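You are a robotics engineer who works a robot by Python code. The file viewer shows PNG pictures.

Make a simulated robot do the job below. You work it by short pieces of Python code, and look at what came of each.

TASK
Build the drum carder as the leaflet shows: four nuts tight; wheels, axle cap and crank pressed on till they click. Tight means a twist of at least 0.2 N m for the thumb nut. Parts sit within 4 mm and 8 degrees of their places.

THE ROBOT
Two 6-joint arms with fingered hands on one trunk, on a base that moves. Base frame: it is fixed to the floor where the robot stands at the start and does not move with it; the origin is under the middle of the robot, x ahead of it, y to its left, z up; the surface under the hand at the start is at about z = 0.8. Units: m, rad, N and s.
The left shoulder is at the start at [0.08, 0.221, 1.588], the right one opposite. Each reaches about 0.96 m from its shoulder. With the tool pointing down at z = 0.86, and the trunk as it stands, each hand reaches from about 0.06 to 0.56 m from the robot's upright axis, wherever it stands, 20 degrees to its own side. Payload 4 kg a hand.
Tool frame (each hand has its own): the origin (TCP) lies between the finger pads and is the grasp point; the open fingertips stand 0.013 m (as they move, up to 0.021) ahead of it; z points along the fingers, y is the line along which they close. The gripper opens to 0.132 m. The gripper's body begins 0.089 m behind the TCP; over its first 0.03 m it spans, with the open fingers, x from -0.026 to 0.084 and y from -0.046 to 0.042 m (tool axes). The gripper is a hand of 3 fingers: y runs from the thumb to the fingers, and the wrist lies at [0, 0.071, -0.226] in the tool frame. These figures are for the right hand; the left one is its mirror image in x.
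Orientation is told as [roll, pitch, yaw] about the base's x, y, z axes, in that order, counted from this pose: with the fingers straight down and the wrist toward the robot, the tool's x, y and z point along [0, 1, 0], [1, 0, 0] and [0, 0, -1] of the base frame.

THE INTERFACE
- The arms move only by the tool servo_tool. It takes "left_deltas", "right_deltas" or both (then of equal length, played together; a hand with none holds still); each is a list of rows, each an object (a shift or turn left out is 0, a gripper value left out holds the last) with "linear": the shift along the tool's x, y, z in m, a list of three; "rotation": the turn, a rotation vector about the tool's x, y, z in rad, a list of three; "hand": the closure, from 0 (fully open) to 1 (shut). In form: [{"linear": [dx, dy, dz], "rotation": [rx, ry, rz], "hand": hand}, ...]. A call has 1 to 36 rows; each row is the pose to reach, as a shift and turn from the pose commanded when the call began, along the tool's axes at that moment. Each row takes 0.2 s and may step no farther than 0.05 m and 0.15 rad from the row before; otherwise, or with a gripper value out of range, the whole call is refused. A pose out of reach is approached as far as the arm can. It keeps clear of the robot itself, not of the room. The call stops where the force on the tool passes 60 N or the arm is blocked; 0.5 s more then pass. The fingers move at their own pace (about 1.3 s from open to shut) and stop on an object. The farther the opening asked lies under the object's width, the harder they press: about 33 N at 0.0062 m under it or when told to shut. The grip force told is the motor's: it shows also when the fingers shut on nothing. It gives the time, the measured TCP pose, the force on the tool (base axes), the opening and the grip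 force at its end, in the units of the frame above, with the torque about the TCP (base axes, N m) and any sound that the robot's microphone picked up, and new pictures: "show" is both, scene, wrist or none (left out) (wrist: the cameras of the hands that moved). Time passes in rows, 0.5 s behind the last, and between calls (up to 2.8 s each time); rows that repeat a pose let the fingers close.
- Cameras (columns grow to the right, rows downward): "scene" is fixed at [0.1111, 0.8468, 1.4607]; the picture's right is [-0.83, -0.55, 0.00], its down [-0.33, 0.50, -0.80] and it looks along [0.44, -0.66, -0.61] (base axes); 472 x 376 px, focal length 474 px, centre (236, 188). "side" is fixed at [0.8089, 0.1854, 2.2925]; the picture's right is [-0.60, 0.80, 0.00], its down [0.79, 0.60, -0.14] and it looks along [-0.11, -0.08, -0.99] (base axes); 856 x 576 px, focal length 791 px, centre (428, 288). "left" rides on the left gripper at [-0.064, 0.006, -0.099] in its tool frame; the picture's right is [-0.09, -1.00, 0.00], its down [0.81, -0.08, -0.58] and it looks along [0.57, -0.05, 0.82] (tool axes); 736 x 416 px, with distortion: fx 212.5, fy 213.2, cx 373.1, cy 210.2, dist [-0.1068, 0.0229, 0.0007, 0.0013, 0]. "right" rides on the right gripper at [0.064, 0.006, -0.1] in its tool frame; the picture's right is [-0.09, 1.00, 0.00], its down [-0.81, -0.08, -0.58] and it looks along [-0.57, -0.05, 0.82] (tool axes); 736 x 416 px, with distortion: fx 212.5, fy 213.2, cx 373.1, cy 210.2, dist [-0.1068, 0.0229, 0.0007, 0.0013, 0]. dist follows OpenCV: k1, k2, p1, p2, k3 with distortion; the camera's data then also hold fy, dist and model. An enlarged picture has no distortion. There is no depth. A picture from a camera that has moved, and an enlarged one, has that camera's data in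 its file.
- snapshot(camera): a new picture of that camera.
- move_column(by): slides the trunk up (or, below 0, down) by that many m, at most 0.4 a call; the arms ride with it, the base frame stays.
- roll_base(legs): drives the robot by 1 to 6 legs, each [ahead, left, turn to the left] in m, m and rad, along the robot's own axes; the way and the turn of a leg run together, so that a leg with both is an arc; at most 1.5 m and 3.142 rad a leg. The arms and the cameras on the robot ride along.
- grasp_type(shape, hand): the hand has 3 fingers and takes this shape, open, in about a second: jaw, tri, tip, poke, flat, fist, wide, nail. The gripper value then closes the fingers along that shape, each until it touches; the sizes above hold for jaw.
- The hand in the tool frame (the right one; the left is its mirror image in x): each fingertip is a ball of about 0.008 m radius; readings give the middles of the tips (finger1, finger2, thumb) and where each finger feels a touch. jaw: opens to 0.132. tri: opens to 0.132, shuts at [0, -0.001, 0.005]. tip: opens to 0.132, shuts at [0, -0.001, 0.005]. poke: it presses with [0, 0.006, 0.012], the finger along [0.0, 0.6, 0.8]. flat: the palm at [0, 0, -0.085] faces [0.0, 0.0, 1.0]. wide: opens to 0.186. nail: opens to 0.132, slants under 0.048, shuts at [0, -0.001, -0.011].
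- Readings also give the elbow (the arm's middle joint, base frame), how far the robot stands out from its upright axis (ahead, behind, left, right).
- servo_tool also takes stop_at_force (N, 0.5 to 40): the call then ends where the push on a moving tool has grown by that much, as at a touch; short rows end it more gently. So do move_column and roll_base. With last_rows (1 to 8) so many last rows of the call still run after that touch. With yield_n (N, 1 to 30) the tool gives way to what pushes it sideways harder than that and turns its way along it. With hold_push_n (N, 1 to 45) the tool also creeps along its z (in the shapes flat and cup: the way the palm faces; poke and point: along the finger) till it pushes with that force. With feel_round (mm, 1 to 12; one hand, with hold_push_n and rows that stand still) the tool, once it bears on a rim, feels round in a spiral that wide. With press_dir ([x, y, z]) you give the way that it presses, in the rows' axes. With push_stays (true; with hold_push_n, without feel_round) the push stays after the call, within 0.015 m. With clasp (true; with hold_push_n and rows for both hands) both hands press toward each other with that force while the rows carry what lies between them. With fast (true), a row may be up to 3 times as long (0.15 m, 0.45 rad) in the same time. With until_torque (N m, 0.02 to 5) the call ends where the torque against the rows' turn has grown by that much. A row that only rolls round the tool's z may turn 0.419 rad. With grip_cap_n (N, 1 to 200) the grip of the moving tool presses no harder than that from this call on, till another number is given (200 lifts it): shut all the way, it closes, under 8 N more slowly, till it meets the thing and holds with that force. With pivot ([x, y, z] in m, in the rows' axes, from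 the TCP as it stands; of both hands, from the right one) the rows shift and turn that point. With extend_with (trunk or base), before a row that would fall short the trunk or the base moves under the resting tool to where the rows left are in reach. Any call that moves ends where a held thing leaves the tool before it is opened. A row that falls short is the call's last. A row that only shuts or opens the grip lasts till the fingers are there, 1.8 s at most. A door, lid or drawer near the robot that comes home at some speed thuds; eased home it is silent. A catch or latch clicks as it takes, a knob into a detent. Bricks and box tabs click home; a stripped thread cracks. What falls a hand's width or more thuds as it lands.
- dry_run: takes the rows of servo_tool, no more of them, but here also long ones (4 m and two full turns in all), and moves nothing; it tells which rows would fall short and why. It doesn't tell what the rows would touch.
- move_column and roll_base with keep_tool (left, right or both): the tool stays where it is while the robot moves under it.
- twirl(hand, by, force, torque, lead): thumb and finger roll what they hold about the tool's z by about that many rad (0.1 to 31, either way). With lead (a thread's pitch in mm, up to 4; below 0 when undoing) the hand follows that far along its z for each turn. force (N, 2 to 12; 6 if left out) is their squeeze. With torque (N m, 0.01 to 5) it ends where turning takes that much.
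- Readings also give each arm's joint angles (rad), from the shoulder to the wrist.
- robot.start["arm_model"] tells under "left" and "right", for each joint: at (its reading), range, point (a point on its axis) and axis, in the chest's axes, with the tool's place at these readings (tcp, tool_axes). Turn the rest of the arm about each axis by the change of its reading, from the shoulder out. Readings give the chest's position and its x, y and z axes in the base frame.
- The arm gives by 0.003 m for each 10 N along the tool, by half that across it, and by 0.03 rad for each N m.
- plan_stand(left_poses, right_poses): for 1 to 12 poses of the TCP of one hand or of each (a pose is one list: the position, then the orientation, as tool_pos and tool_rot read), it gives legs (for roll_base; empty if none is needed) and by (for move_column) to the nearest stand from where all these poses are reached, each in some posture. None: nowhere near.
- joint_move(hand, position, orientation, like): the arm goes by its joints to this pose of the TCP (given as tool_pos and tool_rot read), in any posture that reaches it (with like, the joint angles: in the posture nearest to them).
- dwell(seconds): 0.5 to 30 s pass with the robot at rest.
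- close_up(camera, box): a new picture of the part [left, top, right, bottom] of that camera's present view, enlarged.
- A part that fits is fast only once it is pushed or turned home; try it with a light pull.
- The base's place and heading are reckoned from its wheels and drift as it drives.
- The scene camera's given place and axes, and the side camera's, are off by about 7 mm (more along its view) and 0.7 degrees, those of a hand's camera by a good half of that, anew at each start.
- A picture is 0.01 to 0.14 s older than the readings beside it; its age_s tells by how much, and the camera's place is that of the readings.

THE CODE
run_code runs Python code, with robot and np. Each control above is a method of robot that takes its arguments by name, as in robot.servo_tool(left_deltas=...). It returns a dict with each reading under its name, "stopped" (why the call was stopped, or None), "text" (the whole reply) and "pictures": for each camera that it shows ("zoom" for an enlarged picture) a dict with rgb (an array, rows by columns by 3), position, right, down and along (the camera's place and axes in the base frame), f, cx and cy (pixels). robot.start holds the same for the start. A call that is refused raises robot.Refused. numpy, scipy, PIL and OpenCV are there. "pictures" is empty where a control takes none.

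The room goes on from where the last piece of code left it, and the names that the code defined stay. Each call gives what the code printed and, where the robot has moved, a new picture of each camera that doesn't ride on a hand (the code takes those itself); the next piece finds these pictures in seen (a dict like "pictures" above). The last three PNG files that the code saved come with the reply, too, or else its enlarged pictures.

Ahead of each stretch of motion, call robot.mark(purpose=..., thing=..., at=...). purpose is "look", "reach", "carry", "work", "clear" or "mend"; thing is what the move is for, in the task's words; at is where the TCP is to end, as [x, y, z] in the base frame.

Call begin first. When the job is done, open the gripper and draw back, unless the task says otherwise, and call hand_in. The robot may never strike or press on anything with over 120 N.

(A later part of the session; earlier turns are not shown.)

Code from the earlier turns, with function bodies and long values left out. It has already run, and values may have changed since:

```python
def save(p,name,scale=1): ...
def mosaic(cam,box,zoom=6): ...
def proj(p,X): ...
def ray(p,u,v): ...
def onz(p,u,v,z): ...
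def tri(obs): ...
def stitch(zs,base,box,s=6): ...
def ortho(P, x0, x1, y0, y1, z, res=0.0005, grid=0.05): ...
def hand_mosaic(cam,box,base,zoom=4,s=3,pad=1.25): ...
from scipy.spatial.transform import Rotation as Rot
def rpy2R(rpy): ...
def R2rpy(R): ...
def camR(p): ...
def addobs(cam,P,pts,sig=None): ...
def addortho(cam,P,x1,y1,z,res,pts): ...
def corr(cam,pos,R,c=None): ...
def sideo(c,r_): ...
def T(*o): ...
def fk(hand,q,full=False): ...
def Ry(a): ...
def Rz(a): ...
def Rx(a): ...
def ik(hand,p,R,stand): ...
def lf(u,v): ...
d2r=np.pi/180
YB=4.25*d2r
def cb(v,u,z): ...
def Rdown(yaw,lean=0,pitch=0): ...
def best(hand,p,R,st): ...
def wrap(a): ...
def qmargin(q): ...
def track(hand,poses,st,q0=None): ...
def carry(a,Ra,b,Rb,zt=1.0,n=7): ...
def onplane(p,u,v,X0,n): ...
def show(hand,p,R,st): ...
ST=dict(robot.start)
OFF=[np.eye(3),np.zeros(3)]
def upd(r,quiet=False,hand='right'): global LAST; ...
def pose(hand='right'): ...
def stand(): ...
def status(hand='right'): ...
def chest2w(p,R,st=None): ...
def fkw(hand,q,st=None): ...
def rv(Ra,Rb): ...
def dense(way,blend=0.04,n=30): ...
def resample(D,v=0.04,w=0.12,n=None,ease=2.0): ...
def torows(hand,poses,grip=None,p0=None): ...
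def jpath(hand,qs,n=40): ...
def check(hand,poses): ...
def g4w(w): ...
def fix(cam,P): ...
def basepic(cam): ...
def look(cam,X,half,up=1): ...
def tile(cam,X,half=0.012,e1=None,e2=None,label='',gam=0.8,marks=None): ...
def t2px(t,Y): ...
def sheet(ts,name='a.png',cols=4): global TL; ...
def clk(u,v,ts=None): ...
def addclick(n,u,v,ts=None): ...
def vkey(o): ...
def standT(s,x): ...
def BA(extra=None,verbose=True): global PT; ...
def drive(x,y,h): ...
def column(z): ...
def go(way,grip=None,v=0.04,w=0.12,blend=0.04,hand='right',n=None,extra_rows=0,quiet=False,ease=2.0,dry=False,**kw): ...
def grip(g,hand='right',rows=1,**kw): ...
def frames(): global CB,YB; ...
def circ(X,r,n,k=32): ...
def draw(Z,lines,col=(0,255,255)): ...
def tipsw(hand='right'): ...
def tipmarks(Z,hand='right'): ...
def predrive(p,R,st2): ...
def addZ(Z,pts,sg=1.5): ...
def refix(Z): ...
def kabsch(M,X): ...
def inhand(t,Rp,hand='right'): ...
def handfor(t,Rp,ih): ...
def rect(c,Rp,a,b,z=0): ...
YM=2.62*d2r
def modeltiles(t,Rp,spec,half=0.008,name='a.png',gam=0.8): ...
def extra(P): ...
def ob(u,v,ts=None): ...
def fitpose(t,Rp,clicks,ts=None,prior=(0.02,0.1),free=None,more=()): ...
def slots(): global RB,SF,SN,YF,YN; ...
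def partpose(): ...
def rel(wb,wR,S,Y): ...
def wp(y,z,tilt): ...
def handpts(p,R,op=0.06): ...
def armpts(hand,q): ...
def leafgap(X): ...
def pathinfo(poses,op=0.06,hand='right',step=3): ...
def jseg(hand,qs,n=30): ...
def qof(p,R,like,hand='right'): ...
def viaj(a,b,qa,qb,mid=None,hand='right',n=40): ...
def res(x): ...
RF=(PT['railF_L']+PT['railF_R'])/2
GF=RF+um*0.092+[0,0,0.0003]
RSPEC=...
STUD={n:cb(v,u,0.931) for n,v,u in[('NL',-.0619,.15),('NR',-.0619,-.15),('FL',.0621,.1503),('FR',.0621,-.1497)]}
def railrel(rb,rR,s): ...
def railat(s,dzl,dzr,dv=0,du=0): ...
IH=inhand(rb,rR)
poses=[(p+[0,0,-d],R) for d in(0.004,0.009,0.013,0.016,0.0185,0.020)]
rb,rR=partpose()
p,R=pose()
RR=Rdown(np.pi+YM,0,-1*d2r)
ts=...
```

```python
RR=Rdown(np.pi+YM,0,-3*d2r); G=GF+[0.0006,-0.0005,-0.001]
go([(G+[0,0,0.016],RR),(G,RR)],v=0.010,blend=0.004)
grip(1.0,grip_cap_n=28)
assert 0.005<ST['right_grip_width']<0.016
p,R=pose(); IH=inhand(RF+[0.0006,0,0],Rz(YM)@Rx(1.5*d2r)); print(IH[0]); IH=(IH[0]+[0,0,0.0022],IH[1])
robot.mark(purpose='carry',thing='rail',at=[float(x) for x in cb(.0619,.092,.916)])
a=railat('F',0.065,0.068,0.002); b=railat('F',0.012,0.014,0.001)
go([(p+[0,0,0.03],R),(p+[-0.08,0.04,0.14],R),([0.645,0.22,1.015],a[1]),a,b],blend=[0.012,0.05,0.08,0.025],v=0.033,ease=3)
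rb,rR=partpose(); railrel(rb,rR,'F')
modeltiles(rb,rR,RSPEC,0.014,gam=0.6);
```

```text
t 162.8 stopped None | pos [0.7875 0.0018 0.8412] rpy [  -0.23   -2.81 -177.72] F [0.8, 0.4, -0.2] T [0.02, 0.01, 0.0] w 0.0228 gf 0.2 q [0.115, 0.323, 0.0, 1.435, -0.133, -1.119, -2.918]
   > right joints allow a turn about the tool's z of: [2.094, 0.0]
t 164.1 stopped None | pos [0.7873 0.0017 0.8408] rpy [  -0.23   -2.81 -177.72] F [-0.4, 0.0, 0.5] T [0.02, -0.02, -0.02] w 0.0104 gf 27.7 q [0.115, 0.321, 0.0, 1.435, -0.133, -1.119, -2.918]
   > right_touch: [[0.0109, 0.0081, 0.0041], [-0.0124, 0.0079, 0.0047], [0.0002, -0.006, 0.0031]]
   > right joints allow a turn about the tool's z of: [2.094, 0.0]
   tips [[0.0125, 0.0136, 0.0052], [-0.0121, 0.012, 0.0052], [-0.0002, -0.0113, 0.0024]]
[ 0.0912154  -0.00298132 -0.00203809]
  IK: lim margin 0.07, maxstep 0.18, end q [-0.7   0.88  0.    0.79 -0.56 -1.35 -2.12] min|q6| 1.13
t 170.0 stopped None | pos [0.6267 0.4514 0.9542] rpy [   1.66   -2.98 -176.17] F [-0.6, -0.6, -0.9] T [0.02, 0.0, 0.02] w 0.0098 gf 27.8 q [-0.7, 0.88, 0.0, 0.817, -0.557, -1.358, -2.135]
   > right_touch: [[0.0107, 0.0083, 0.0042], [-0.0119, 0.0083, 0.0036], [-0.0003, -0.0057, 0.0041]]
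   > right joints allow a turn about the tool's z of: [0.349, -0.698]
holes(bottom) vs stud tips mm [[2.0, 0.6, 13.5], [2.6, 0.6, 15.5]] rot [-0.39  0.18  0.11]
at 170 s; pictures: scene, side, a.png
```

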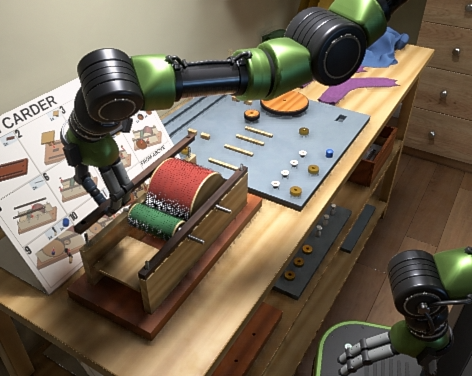

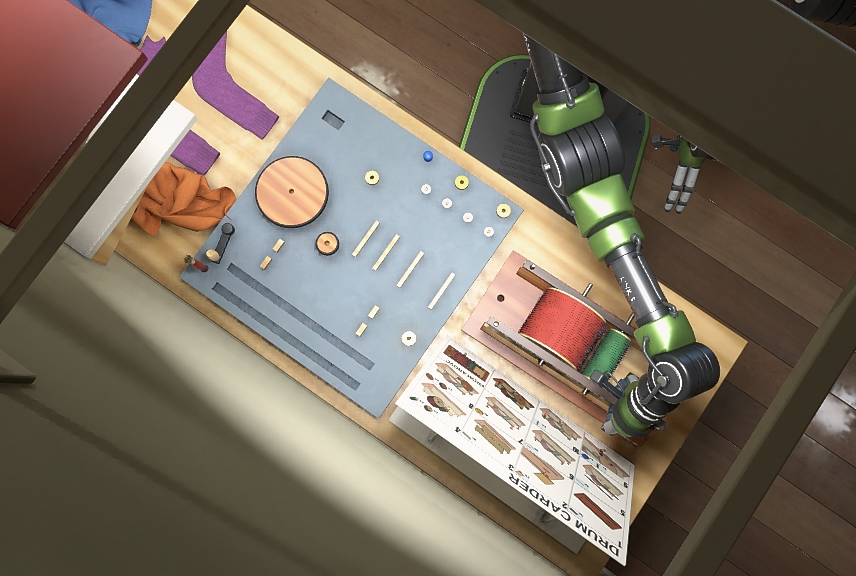

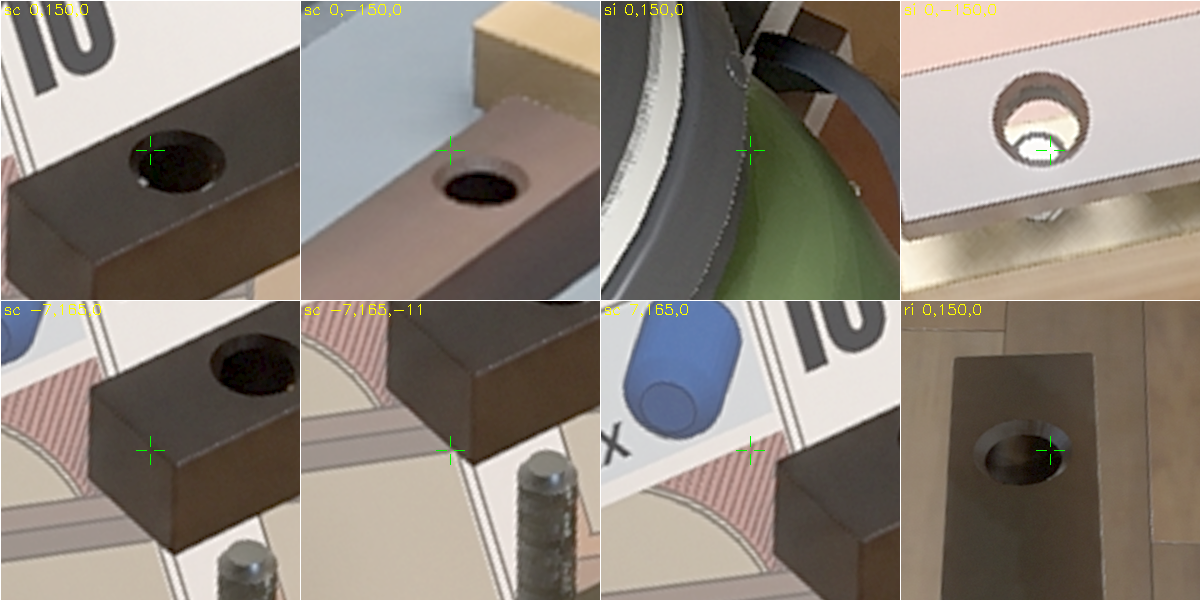

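```python
rb,rR=fitpose(rb,rR,[(178,161),(481,182),(1041,119),(177,464),(475,465),(778,461),(1022,452)])
IH=inhand(rb,rR); railrel(rb,rR,'F')
poses=[railat('F',a,b) for a,b in[(0.009,0.010),(0.005,0.006),(0.002,0.003),(0.0,0.001),(-0.002,-0.001),(-0.005,-0.004),(-0.008,-0.008)]]
upd(robot.servo_tool(right_deltas=torows('right',poses),stop_at_force=4))
rb,rR=partpose(); railrel(rb,rR,'F')
modeltiles(rb,rR,[RSPEC[i] for i in(0,1,3,7)],0.012,gam=0.6);
```

```text
fit d(mm) [-3.1 -0.8 -1.2] rot(deg) [ 0.14 -0.32  0.09] res mm [0.3 0.1 0.5 0.2 0.2 0.3 0.5] free 0.0
holes(bottom) vs stud tips mm [[-1.1, 0.1, 13.7], [-0.6, 0.1, 12.9]] rot [ 0.14 -0.32  0.09]
t 172.0 stopped None | pos [0.6286 0.4509 0.9338] rpy [   1.78   -3.09 -176.11] F [0.0, 0.0, -0.6] T [0.03, 0.02, 0.02] w 0.0098 gf 28.1 q [-0.696, 0.885, 0.0, 0.744, -0.564, -1.3, -2.101]
   > right_touch: [[0.0124, 0.008, 0.0041], [-0.0132, 0.008, 0.0043], [-0.0009, -0.0056, 0.0043]]
   > right joints allow a turn about the tool's z of: [0.349, -0.698]
holes(bottom) vs stud tips mm [[0.7, -0.6, -6.8], [1.5, -0.6, -7.0]] rot [ 0.03 -0.21  0.15]
at 172 s; pictures: scene, side, a.png
```

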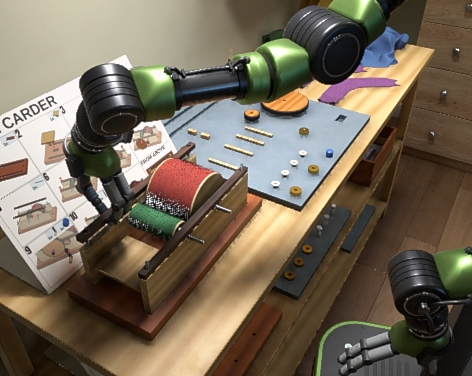

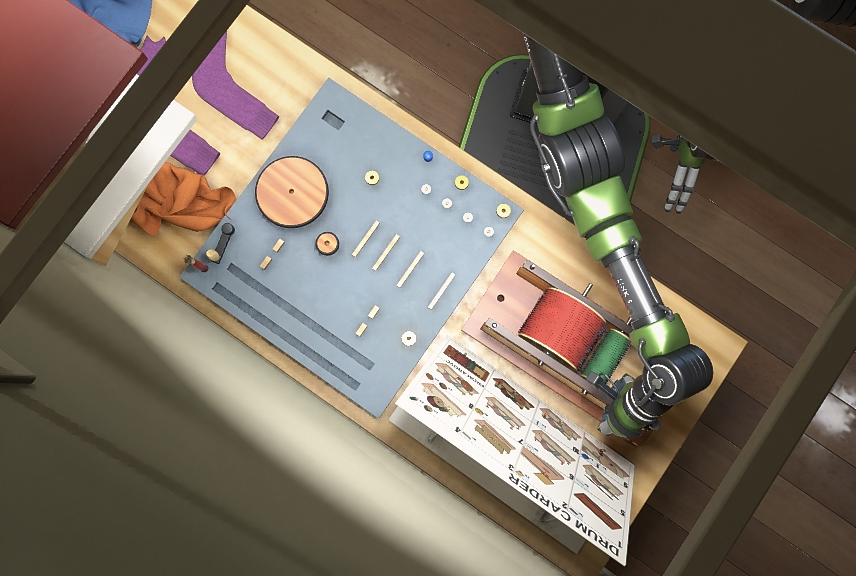

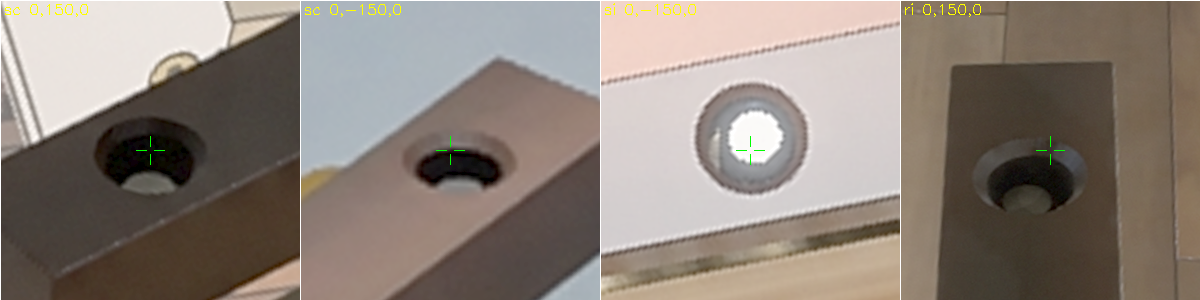

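```python
p,R=pose()
poses=[(p+[-0.0004,0,-d],R) for d in(0.004,0.009,0.013,0.016,0.0185,0.020)]
upd(robot.servo_tool(right_deltas=torows('right',poses),stop_at_force=5))
rb,rR=partpose(); railrel(rb,rR,'F')
assert rb[2]<0.9195
robot.mark(purpose='clear',thing='rail',at=[0.628,0.45,1.025])
grip(g4w(0.024))
column(1.50)
N_ST=(0.075,0.20,stand()[2],1.50)
for n,X,yw in[('W1',PT['W1'],150),('W4',PT['W4'],130),('nB',PT['nutB'],120),('nA',PT['nutA'],165),('nC',PT['nutC'],130),('nD',PT['nutD'],150),('NL',STUD['NL'],184),('FL',STUD['FL'],184),('NR',STUD['NR'],165),('FR',STUD['FR'],165)]:
    print(n,[' %.2f/%.3f'%best('right',X+[0,0,dz],Rdown(yw*d2r),N_ST)[1:] for dz in(0,0.13 if X[2]<0.9 else 0.06)],end=';')
print()
robot.mark(purpose='reach',thing='washer',at=[float(x) for x in PT['W1']])
RW1=Rdown(165*d2r)
tgt=predrive(PT['W1']+[0,0,0.17],RW1,N_ST); print(tgt[0])
drive(*N_ST[:3])
upd(robot.grasp_type(shape='tip',hand='right')); print(ST['right_fingertips'])
ts=[tile('scene',cb(0.0619,u,0.9165),0.012,e1='v',label='seat',gam=0.6) for u in(0.15,-0.15)]
sheet(ts); p,R=pose(); save(look('right',p,0.2,1.2),'b.png')
```

```text
t 173.4 stopped None | pos [0.6267 0.4508 0.9164] rpy [   1.66   -2.98 -176.23] F [-0.3, 0.0, 3.1] T [-0.04, 0.06, 0.02] w 0.0099 gf 28.3 q [-0.698, 0.894, 0.0, 0.677, -0.572, -1.251, -2.068]
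   > right_touch: [[0.0108, 0.0067, 0.0047], [-0.0122, 0.0087, 0.0043], [-0.0004, -0.0062, 0.0037]]
   > right joints allow a turn about the tool's z of: [0.175, -0.698]
holes(bottom) vs stud tips mm [[-1.0, -0.5, -24.1], [-0.9, -0.5, -24.9]] rot [ 0.14 -0.32  0.03]
t 174.6 stopped None | pos [0.6261 0.4501 0.9114] rpy [   1.72   -3.09 -176.11] F [-0.2, 0.5, 0.1] T [0.04, -0.02, 0.03] w 0.0241 gf 0.0 q [-0.698, 0.892, 0.0, 0.668, -0.574, -1.244, -2.063]
   > right joints allow a turn about the tool's z of: [0.175, -0.698]
   tips [[0.0118, 0.0189, 0.0046], [-0.0121, 0.0192, 0.0049], [0.0, -0.021, 0.0038]]
t 176.6 stopped None | pos [0.6269 0.4504 1.022 ] rpy [   1.83   -3.21 -176.17] F [-0.1, 0.2, 0.3] T [0.02, -0.02, 0.01] w 0.0242 gf 0.1 q [-0.698, 0.895, 0.0, 0.656, -0.576, -1.237, -2.059]
chest [0.0936, 0.0621, 1.5017]
W1 [' 0.76/0.504', ' 0.37/0.394'];W4 [' 0.75/0.502', ' 0.36/0.391'];nB [' 0.75/0.538', ' 0.51/0.437'];nA [' 0.53/0.641', ' 0.36/0.559'];nC [' 0.65/0.480', ' 0.27/0.363'];nD [' 0.67/0.485', ' 0.28/0.369'];NL [' 0.66/0.619', ' 0.52/0.588'];FL [' 0.88/0.677', ' 0.73/0.648'];NR [' 0.58/0.456', ' 0.43/0.413'];FR [' 0.69/0.532', ' 0.58/0.496'];
[ 0.51266066 -0.04468663  0.99947786]
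t 178.9 stopped None | pos [0.611  0.5903 1.021 ] rpy [   1.66   -3.09 -176.28] F [0.9, 0.1, -0.5] T [0.0, 0.03, 0.02] w 0.0242 gf 0.1 q [-0.698, 0.894, 0.0, 0.66, -0.576, -1.239, -2.059]
stand [0.0751 0.2013 0.3623 1.5023]
t 179.8 stopped None | pos [0.6124 0.5915 1.0231] rpy [   1.83   -3.15 -176.17] F [-0.6, 0.3, 0.7] T [-0.01, 0.01, 0.03] w 0.1312 gf 0.0 q [-0.698, 0.894, 0.0, 0.66, -0.576, -1.239, -2.059]
[[0.0121, 0.074, 0.006], [-0.0112, 0.0716, 0.0057], [0.0009, -0.0746, 0.0048]]
at 180 s; pictures: scene, side, a.png, b.png
```

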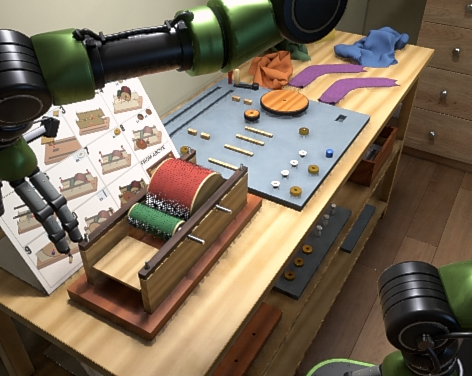

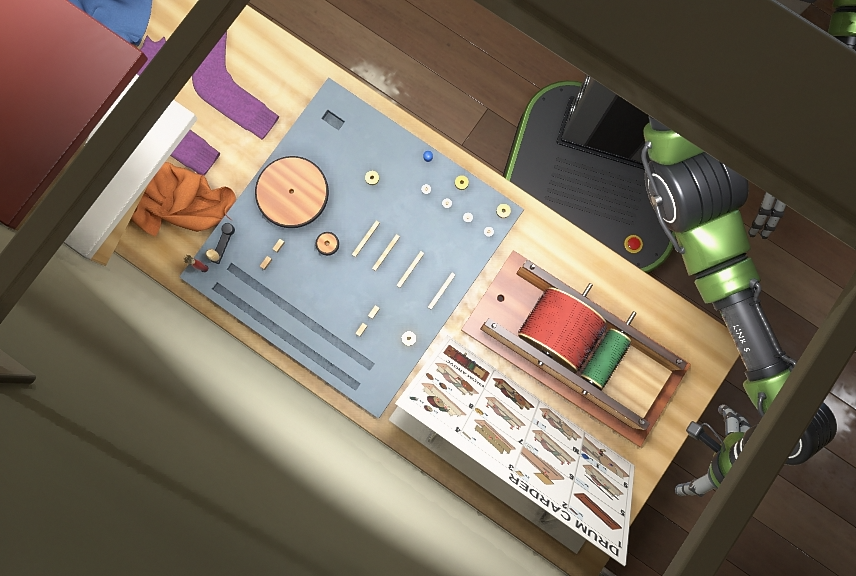

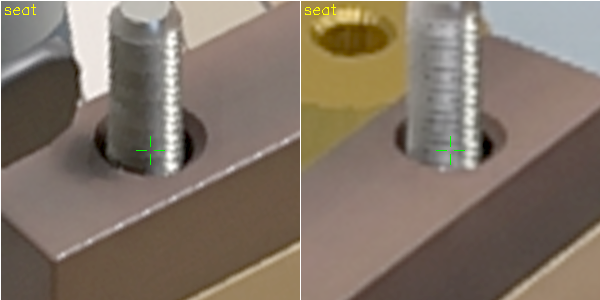

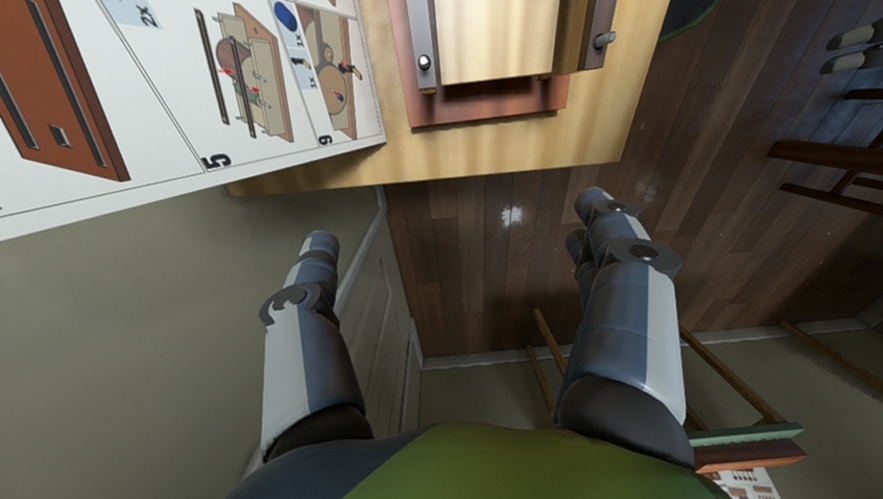

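```python
Z=look('right',p,0.2,1.2)
for uv in[(770,150),(782,190),(577,405),(537,310)]: print('floor',np.round(onz(Z,*uv,0.0),2))
TA=sheet([tile('right',X,0.012,label=n) for n,X in[('bNL',PT['bNL']),('bFL',PT['bFL']),('FL',STUD['FL']),('NL',STUD['NL'])]],'b.png')
WZ=PT['W1'][2]; print(PT['W1'],PT['matNL'])
RW1=Rdown(160*d2r)
go([([0.53,0.33,1.02],Rdown(175*d2r)),(PT['W1']+[0,0.02,0.16],RW1),(PT['W1']+[0,0,0.035],RW1)],grip=lambda i,n:g4w(0.131-0.101*min(1,(i+1)/8)),blend=[0.1,0.05],ease=3)
print(ST['right_fingertips'])
p,R=pose(); Z=look('right',p+[0,0,-0.01],0.06,1.3); save(draw(Z,tipmarks(Z)),'c.png')
TB=sheet([tile('right',PT[n],0.012,label=n) for n in['W1','W2','nutD','matNL','bNR','bFR','nutA','W3']]);
```

```text
floor [-0.99  0.77  0.  ]
floor [-1.21  0.98  0.  ]
floor [-0.75  3.3   0.  ]
floor [-0.04  1.79  0.  ]
[0.49675208 0.09726242 0.82947786] [0.41885221 0.12353148 0.81718953]
  IK: lim margin 0.32, maxstep 0.21, end q [-0.09 -0.41  0.    1.94 -0.55 -1.07 -2.19] min|q6| 1.07
t 184.9 stopped None | pos [0.4951 0.0974 0.862 ] rpy [ -0.29   0.   160.16] F [0.2, -0.1, 0.2] T [-0.01, -0.01, 0.0] w 0.0304 gf 0.0 q [-0.105, -0.412, 0.0, 1.932, -0.559, -1.066, -2.169]
   > right joints allow a turn about the tool's z of: [1.396, -0.524]
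[[0.0121, 0.023, 0.0054], [-0.0119, 0.0233, 0.0044], [-0.0001, -0.0244, 0.0045]]
at 185 s; pictures: scene, side, b.png, c.png, a.png
```

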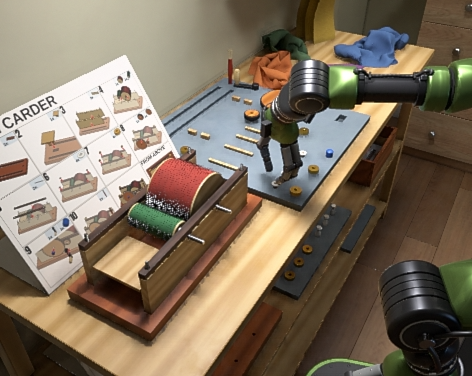

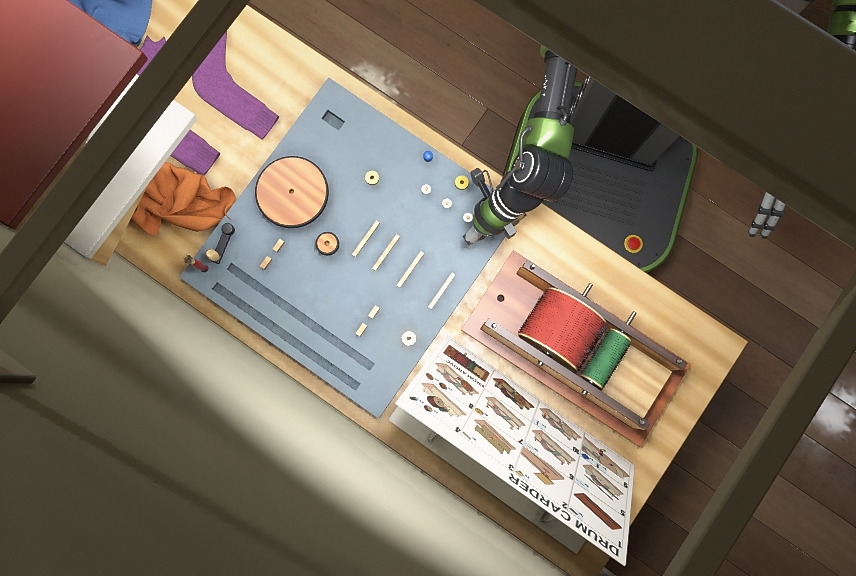

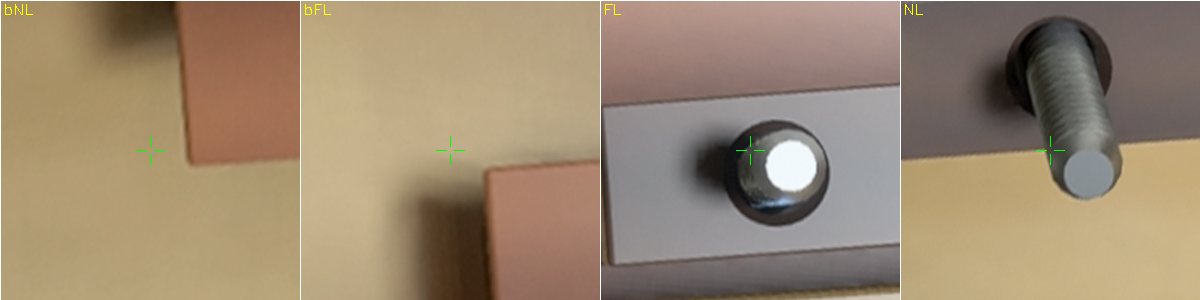

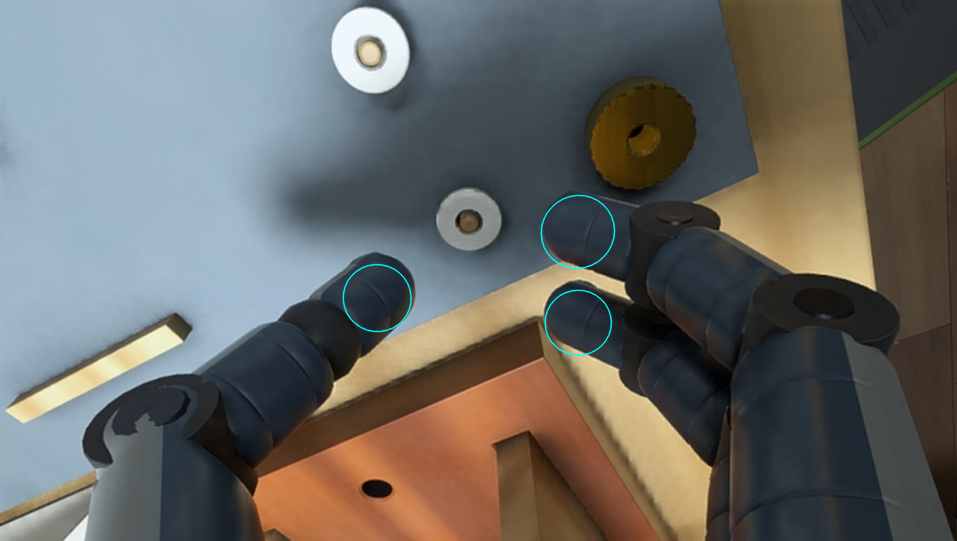

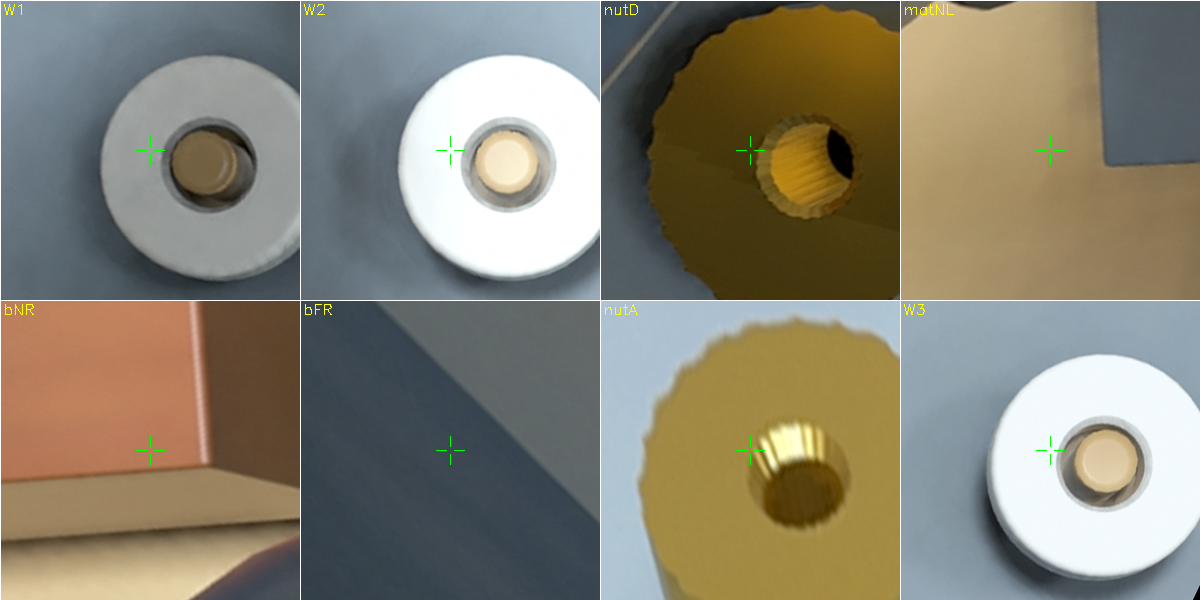

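```python
for n,u,v in[('bNL',189,164),('bFL',486,170),('sFL',791,165),('sNL',1088,174)]: addclick(n,u,v,TA)
for n,u,v in[('W1',204,163),('W2',506,161),('nutD',808,166),('matNL',1105,165),('bNR',208,466),('nutA',799,474),('W3',1106,461)]: addclick(n,u,v,TB)
PT['sFL']=STUD['FL'].copy(); PT['sNL']=STUD['NL'].copy()
TC=sheet([tile(c,STUD[n],0.006,e1='v',label=c+n) for c in('scene','side') for n in STUD]+[tile('scene',PT[n]+[0,0,-0.003],0.012,e1='v',label=n) for n in('W1','W4','nutC','nutB')]);
```

```text
at 185 s; pictures: a.png
```

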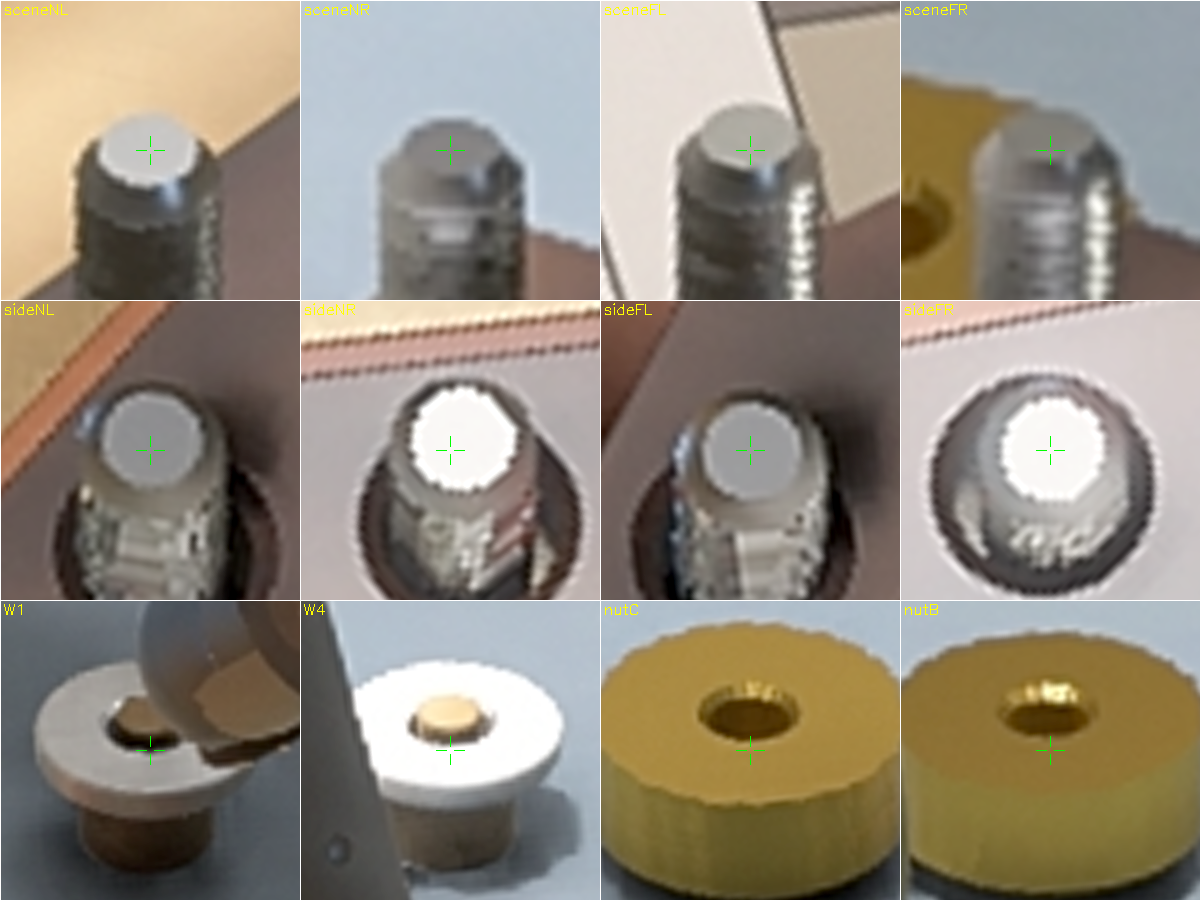

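```python
import inspect
for nm in ['sNR','sFR']:
    if nm not in PT: PT[nm]=np.array(STUD[nm[1:]],float)
for a in [('sNL',147,150),('sFL',749,137),('sNL',151,439),('sFL',752,451),('sNR',452,148),('sNR',465,439),('sFR',1050,143),('sFR',1053,448)]:
    addclick(a[0],a[1],a[2],TC)
BA(extra); frames()
print(OFF)
for k in PT: print(k,np.round(PT[k],4))
print(STUD)
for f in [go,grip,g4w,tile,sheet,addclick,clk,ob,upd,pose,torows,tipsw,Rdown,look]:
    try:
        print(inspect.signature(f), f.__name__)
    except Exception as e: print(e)
```

```text
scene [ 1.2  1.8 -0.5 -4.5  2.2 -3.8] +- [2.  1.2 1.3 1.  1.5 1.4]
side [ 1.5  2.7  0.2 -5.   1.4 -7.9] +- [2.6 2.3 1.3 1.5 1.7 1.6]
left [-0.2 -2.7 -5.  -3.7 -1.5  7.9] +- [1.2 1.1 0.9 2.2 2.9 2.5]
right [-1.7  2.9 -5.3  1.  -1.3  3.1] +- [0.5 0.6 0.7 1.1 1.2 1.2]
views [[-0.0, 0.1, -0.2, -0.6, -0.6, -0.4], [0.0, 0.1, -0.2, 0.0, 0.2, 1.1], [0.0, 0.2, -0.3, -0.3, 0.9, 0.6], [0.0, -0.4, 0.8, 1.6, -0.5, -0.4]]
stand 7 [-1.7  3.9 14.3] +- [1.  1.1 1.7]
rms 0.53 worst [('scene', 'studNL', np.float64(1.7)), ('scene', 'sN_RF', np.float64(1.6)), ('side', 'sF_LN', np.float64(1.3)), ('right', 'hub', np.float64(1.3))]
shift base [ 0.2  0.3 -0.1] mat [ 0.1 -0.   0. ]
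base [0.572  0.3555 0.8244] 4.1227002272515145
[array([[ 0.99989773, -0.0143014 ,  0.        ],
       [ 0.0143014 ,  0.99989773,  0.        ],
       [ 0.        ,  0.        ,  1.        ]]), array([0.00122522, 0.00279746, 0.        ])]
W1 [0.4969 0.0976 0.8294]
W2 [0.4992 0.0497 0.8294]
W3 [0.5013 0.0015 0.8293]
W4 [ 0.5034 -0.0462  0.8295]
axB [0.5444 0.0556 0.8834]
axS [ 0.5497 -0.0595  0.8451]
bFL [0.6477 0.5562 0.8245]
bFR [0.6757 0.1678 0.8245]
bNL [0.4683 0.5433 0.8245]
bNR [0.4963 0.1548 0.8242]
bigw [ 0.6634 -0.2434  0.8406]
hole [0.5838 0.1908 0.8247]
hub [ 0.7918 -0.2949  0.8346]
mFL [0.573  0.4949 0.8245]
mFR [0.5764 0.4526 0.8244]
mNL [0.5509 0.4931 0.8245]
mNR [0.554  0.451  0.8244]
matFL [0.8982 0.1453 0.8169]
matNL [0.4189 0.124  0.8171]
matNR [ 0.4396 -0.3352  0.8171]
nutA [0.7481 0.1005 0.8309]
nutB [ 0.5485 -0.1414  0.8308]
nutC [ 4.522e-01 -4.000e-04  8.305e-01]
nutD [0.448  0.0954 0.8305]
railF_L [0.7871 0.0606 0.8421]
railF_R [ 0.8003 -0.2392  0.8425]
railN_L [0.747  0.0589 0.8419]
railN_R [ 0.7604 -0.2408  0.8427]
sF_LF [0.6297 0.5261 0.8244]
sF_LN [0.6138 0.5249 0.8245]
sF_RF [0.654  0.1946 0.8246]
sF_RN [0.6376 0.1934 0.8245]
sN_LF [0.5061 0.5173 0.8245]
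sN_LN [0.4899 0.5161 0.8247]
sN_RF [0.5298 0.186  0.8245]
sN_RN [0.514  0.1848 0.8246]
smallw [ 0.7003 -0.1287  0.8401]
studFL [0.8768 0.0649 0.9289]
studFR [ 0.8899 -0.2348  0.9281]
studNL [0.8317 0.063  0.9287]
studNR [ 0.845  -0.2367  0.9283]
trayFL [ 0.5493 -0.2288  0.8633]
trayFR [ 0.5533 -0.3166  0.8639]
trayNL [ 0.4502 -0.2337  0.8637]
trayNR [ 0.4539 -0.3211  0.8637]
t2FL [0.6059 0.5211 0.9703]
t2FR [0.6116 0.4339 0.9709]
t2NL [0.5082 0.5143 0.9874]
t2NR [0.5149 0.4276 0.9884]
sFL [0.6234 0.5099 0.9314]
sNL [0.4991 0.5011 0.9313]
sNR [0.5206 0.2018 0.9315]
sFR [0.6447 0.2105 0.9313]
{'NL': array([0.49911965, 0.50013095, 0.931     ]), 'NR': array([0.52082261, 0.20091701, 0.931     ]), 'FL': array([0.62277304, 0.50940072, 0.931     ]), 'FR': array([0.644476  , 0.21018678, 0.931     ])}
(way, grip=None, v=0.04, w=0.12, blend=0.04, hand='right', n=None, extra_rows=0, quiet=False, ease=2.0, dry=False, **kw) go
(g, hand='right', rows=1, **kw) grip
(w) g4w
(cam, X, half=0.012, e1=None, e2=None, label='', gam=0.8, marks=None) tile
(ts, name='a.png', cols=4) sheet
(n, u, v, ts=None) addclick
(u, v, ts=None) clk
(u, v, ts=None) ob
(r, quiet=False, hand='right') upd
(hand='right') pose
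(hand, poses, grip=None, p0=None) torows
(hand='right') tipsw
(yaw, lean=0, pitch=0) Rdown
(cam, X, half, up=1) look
at 185 s; pictures: none, as the robot has not moved
```

```python
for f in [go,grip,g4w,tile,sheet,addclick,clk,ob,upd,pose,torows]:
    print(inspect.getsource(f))
status()
print(ST)
```

```text
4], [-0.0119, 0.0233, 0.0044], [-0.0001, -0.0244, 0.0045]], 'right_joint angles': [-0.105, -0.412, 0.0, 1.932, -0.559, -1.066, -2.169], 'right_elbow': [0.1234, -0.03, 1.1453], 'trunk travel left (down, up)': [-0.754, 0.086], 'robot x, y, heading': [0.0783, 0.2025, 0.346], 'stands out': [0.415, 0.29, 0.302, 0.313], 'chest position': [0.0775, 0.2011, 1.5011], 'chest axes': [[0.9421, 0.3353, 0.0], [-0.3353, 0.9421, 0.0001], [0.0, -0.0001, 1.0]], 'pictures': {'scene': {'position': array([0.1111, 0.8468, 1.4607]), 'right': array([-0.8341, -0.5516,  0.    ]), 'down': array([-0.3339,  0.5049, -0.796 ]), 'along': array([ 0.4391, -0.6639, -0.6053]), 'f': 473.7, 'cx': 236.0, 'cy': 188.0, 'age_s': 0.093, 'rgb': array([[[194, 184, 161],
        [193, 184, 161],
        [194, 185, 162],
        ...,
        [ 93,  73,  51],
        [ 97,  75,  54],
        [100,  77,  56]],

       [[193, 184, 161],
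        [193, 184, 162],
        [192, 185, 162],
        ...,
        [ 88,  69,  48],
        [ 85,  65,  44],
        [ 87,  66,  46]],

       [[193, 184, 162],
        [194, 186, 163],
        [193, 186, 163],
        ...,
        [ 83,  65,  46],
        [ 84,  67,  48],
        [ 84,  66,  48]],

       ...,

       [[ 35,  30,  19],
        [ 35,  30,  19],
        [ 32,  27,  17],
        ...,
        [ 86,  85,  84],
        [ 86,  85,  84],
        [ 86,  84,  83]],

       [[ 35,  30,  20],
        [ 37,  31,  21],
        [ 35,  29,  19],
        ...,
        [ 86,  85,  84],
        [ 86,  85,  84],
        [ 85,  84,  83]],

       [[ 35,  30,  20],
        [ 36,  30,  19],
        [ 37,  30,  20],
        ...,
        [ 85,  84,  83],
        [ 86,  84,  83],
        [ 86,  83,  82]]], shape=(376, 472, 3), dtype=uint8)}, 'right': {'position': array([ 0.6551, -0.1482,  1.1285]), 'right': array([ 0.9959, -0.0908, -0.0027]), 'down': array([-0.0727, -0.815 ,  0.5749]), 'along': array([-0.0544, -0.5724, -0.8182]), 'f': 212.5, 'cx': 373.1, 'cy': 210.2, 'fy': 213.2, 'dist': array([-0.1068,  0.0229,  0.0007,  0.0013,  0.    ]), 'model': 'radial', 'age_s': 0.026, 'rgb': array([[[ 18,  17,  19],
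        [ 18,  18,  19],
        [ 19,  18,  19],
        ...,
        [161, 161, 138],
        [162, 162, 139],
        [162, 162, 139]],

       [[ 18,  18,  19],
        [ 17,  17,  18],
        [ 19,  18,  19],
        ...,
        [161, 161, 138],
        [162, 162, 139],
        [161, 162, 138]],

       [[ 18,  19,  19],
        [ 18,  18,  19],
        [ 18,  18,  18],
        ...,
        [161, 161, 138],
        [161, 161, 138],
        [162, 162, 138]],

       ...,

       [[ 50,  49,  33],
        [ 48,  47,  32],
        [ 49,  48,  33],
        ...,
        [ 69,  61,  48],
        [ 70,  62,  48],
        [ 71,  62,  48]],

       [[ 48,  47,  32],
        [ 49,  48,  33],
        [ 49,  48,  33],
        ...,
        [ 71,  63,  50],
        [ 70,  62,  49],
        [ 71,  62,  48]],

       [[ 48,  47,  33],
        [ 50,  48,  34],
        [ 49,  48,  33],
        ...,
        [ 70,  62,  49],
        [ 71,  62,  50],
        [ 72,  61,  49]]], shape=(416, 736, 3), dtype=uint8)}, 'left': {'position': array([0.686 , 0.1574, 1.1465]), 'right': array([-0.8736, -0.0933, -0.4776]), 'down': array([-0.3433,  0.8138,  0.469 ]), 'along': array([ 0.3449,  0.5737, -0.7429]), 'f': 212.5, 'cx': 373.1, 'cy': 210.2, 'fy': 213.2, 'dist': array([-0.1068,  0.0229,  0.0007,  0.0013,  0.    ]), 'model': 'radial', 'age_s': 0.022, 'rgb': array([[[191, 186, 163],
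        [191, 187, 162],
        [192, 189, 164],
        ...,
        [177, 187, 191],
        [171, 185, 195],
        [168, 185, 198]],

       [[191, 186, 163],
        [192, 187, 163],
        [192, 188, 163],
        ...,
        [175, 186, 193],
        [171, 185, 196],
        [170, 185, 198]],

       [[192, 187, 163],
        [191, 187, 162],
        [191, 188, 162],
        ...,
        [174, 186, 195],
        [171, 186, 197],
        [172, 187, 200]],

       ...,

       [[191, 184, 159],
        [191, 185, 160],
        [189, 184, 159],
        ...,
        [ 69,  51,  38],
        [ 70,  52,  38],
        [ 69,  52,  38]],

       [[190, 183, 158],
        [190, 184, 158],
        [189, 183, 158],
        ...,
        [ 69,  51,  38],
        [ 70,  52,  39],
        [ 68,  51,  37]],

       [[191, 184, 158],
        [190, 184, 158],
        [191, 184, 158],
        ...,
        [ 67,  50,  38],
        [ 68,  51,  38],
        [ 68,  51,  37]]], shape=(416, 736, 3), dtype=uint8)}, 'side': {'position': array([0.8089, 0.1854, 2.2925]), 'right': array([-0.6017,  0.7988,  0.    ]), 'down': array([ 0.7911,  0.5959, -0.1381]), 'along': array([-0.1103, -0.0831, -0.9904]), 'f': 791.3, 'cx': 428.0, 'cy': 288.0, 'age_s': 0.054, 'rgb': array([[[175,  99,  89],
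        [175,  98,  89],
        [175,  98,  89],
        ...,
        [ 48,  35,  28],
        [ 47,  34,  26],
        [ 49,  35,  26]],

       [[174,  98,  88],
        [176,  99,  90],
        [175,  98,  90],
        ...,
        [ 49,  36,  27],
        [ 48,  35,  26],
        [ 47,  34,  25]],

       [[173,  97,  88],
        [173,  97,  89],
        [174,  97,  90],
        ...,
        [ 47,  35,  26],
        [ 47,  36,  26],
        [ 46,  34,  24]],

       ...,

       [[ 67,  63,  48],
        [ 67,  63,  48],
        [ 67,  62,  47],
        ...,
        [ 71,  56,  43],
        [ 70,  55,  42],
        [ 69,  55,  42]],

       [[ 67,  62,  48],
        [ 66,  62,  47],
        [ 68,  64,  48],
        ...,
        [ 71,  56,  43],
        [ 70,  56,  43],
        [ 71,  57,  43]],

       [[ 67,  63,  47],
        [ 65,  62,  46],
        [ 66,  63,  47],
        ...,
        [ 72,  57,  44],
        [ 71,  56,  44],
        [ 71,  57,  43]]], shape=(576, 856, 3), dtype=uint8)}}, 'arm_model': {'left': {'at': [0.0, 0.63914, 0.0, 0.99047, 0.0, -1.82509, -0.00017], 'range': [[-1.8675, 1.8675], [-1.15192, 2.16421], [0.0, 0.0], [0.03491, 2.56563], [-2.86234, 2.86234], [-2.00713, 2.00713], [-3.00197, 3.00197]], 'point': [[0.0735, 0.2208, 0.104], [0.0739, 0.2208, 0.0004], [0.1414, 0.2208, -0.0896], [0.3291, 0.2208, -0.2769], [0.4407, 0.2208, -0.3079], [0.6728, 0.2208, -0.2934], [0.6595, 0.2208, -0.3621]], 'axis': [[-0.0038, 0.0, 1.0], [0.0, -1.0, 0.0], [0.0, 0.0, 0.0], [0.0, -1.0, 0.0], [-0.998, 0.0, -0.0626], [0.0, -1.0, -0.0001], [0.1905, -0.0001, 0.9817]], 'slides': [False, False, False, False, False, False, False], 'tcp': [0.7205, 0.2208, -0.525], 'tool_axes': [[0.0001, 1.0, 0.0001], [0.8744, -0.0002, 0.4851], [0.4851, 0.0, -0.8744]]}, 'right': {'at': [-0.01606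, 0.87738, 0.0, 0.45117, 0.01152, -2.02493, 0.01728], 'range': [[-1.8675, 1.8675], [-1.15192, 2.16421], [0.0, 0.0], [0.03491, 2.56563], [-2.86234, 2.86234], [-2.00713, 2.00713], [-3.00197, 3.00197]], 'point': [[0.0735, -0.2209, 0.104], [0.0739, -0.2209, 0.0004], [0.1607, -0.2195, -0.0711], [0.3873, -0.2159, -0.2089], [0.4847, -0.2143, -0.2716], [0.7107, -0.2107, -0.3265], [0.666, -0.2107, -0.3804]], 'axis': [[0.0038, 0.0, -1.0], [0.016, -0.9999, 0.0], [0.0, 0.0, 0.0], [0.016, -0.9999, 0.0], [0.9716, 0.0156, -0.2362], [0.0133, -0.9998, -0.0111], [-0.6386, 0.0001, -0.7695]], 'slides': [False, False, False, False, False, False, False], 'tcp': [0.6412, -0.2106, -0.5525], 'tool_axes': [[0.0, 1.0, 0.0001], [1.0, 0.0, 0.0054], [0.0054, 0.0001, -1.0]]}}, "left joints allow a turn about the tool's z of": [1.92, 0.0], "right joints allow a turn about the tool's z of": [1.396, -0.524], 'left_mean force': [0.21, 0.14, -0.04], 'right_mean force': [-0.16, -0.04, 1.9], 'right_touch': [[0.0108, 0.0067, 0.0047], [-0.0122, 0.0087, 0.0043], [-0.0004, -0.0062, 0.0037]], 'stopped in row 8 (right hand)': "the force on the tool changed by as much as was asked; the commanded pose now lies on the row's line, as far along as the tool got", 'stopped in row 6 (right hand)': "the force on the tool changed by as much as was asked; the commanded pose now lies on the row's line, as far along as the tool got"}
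at 185 s; pictures: none, as the robot has not moved
```

```python
status()
```

```text
t 184.9 stopped None | pos [0.4965 0.1017 0.862 ] rpy [ -0.29   0.   160.04] F [0.2, -0.1, 0.2] T [-0.01, -0.01, 0.0] w 0.0304 gf 0.0 q [-0.105, -0.412, 0.0, 1.932, -0.559, -1.066, -2.169]
   > right joints allow a turn about the tool's z of: [1.396, -0.524]
at 185 s; pictures: none, as the robot has not moved
```

```python
for k in ['NL','NR','FL','FR']: STUD[k]=PT['s'+k].copy()
u_=Rz(YB)@np.array([0,1.,0]); v_=Rz(YB)@np.array([1.,0,0])
Z=look('right',PT['W1'],0.06,up=1); save(Z['rgb'],'a.png')
Z2=look('side',np.array([0.62,0.12,0.83]),0.45); save(Z2['rgb'],'b.png')
Z3=look('scene',np.array([0.58,0.2,0.85]),0.25,up=2); save(Z3['rgb'],'c.png')
```

```text
at 185 s; pictures: a.png, b.png, c.png
```

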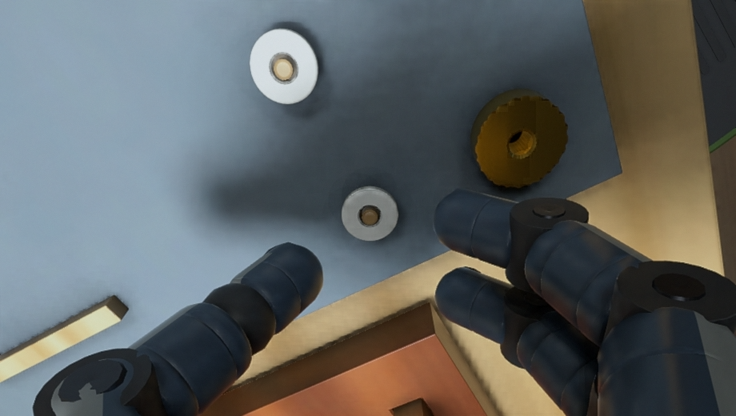

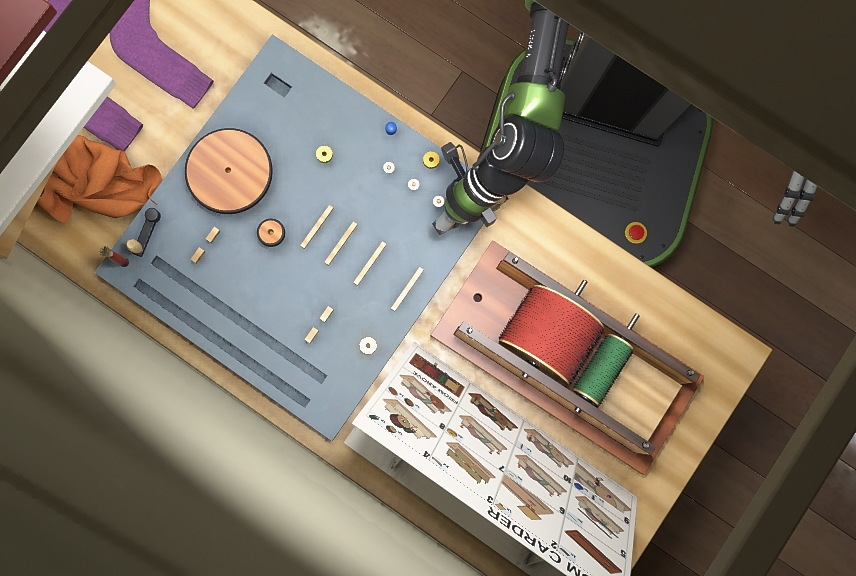

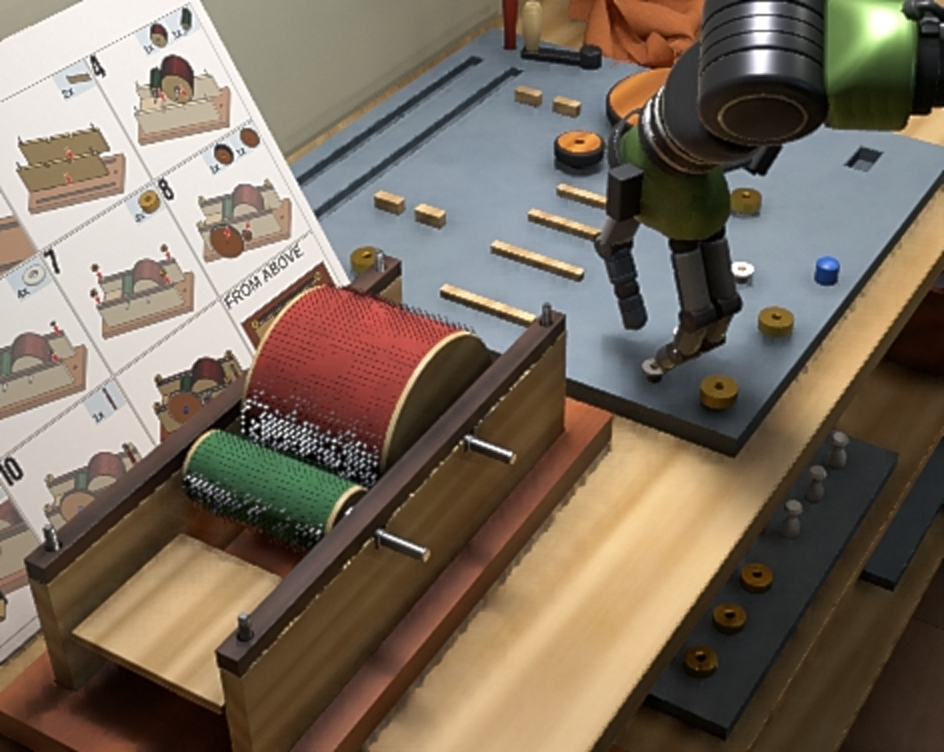

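```python
Rw=Rdown(140*d2r)
def over(X,R,z,off=(0,0.002,0)):
    p=np.array([X[0],X[1],0])-R@np.array(off); p[2]=z; return p
pg=over(PT['W1'],Rw,0.832)
robot.mark(purpose='reach',thing='washer',at=[float(x) for x in pg])
go([(pg+[0,0,0.014],Rw),(pg,Rw)],grip=g4w(0.027),v=0.015,w=0.1,blend=0.008,extra_rows=1)
print(pg, ST['right_fingertips'])
Z=look('right',PT['W1'],0.035); draw_=draw
Zs=look('scene',PT['W1'],0.04)
save(Z['rgb'],'a.png'); save(Zs['rgb'],'b.png')
print([np.round(t-PT['W1'],4) for t in tipsw()])
```

```text
IK: lim margin 0.64, maxstep 0.09, end q [-0.13 -0.35  0.    1.8  -0.68 -1.23 -1.8 ] min|q6| 1.07
t 186.6 stopped None | pos [0.4984 0.0968 0.8333] rpy [ 1.7000e-01 -1.1000e-01  1.3982e+02] F [-0.1, 0.1, 1.8] T [-0.02, 0.01, -0.01] w 0.0272 gf 0.1 q [-0.138, -0.339, 0.0, 1.796, -0.682, -1.244, -1.791]
   > right_touch: [-, -, [0.0, -0.0246, 0.0148]]
   > right joints allow a turn about the tool's z of: [1.222, -0.873]
[0.49845544 0.09627812 0.832     ] [[0.0127, 0.0224, 0.0043], [-0.0118, 0.0216, 0.0049], [-0.0004, -0.0227, 0.0042]]
[array([-0.0238,  0.004 , -0.0003]), array([-0.0074,  0.0222, -0.001 ]), array([ 0.0191, -0.0151, -0.0003])]
at 187 s; pictures: scene, side, a.png, b.png
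```

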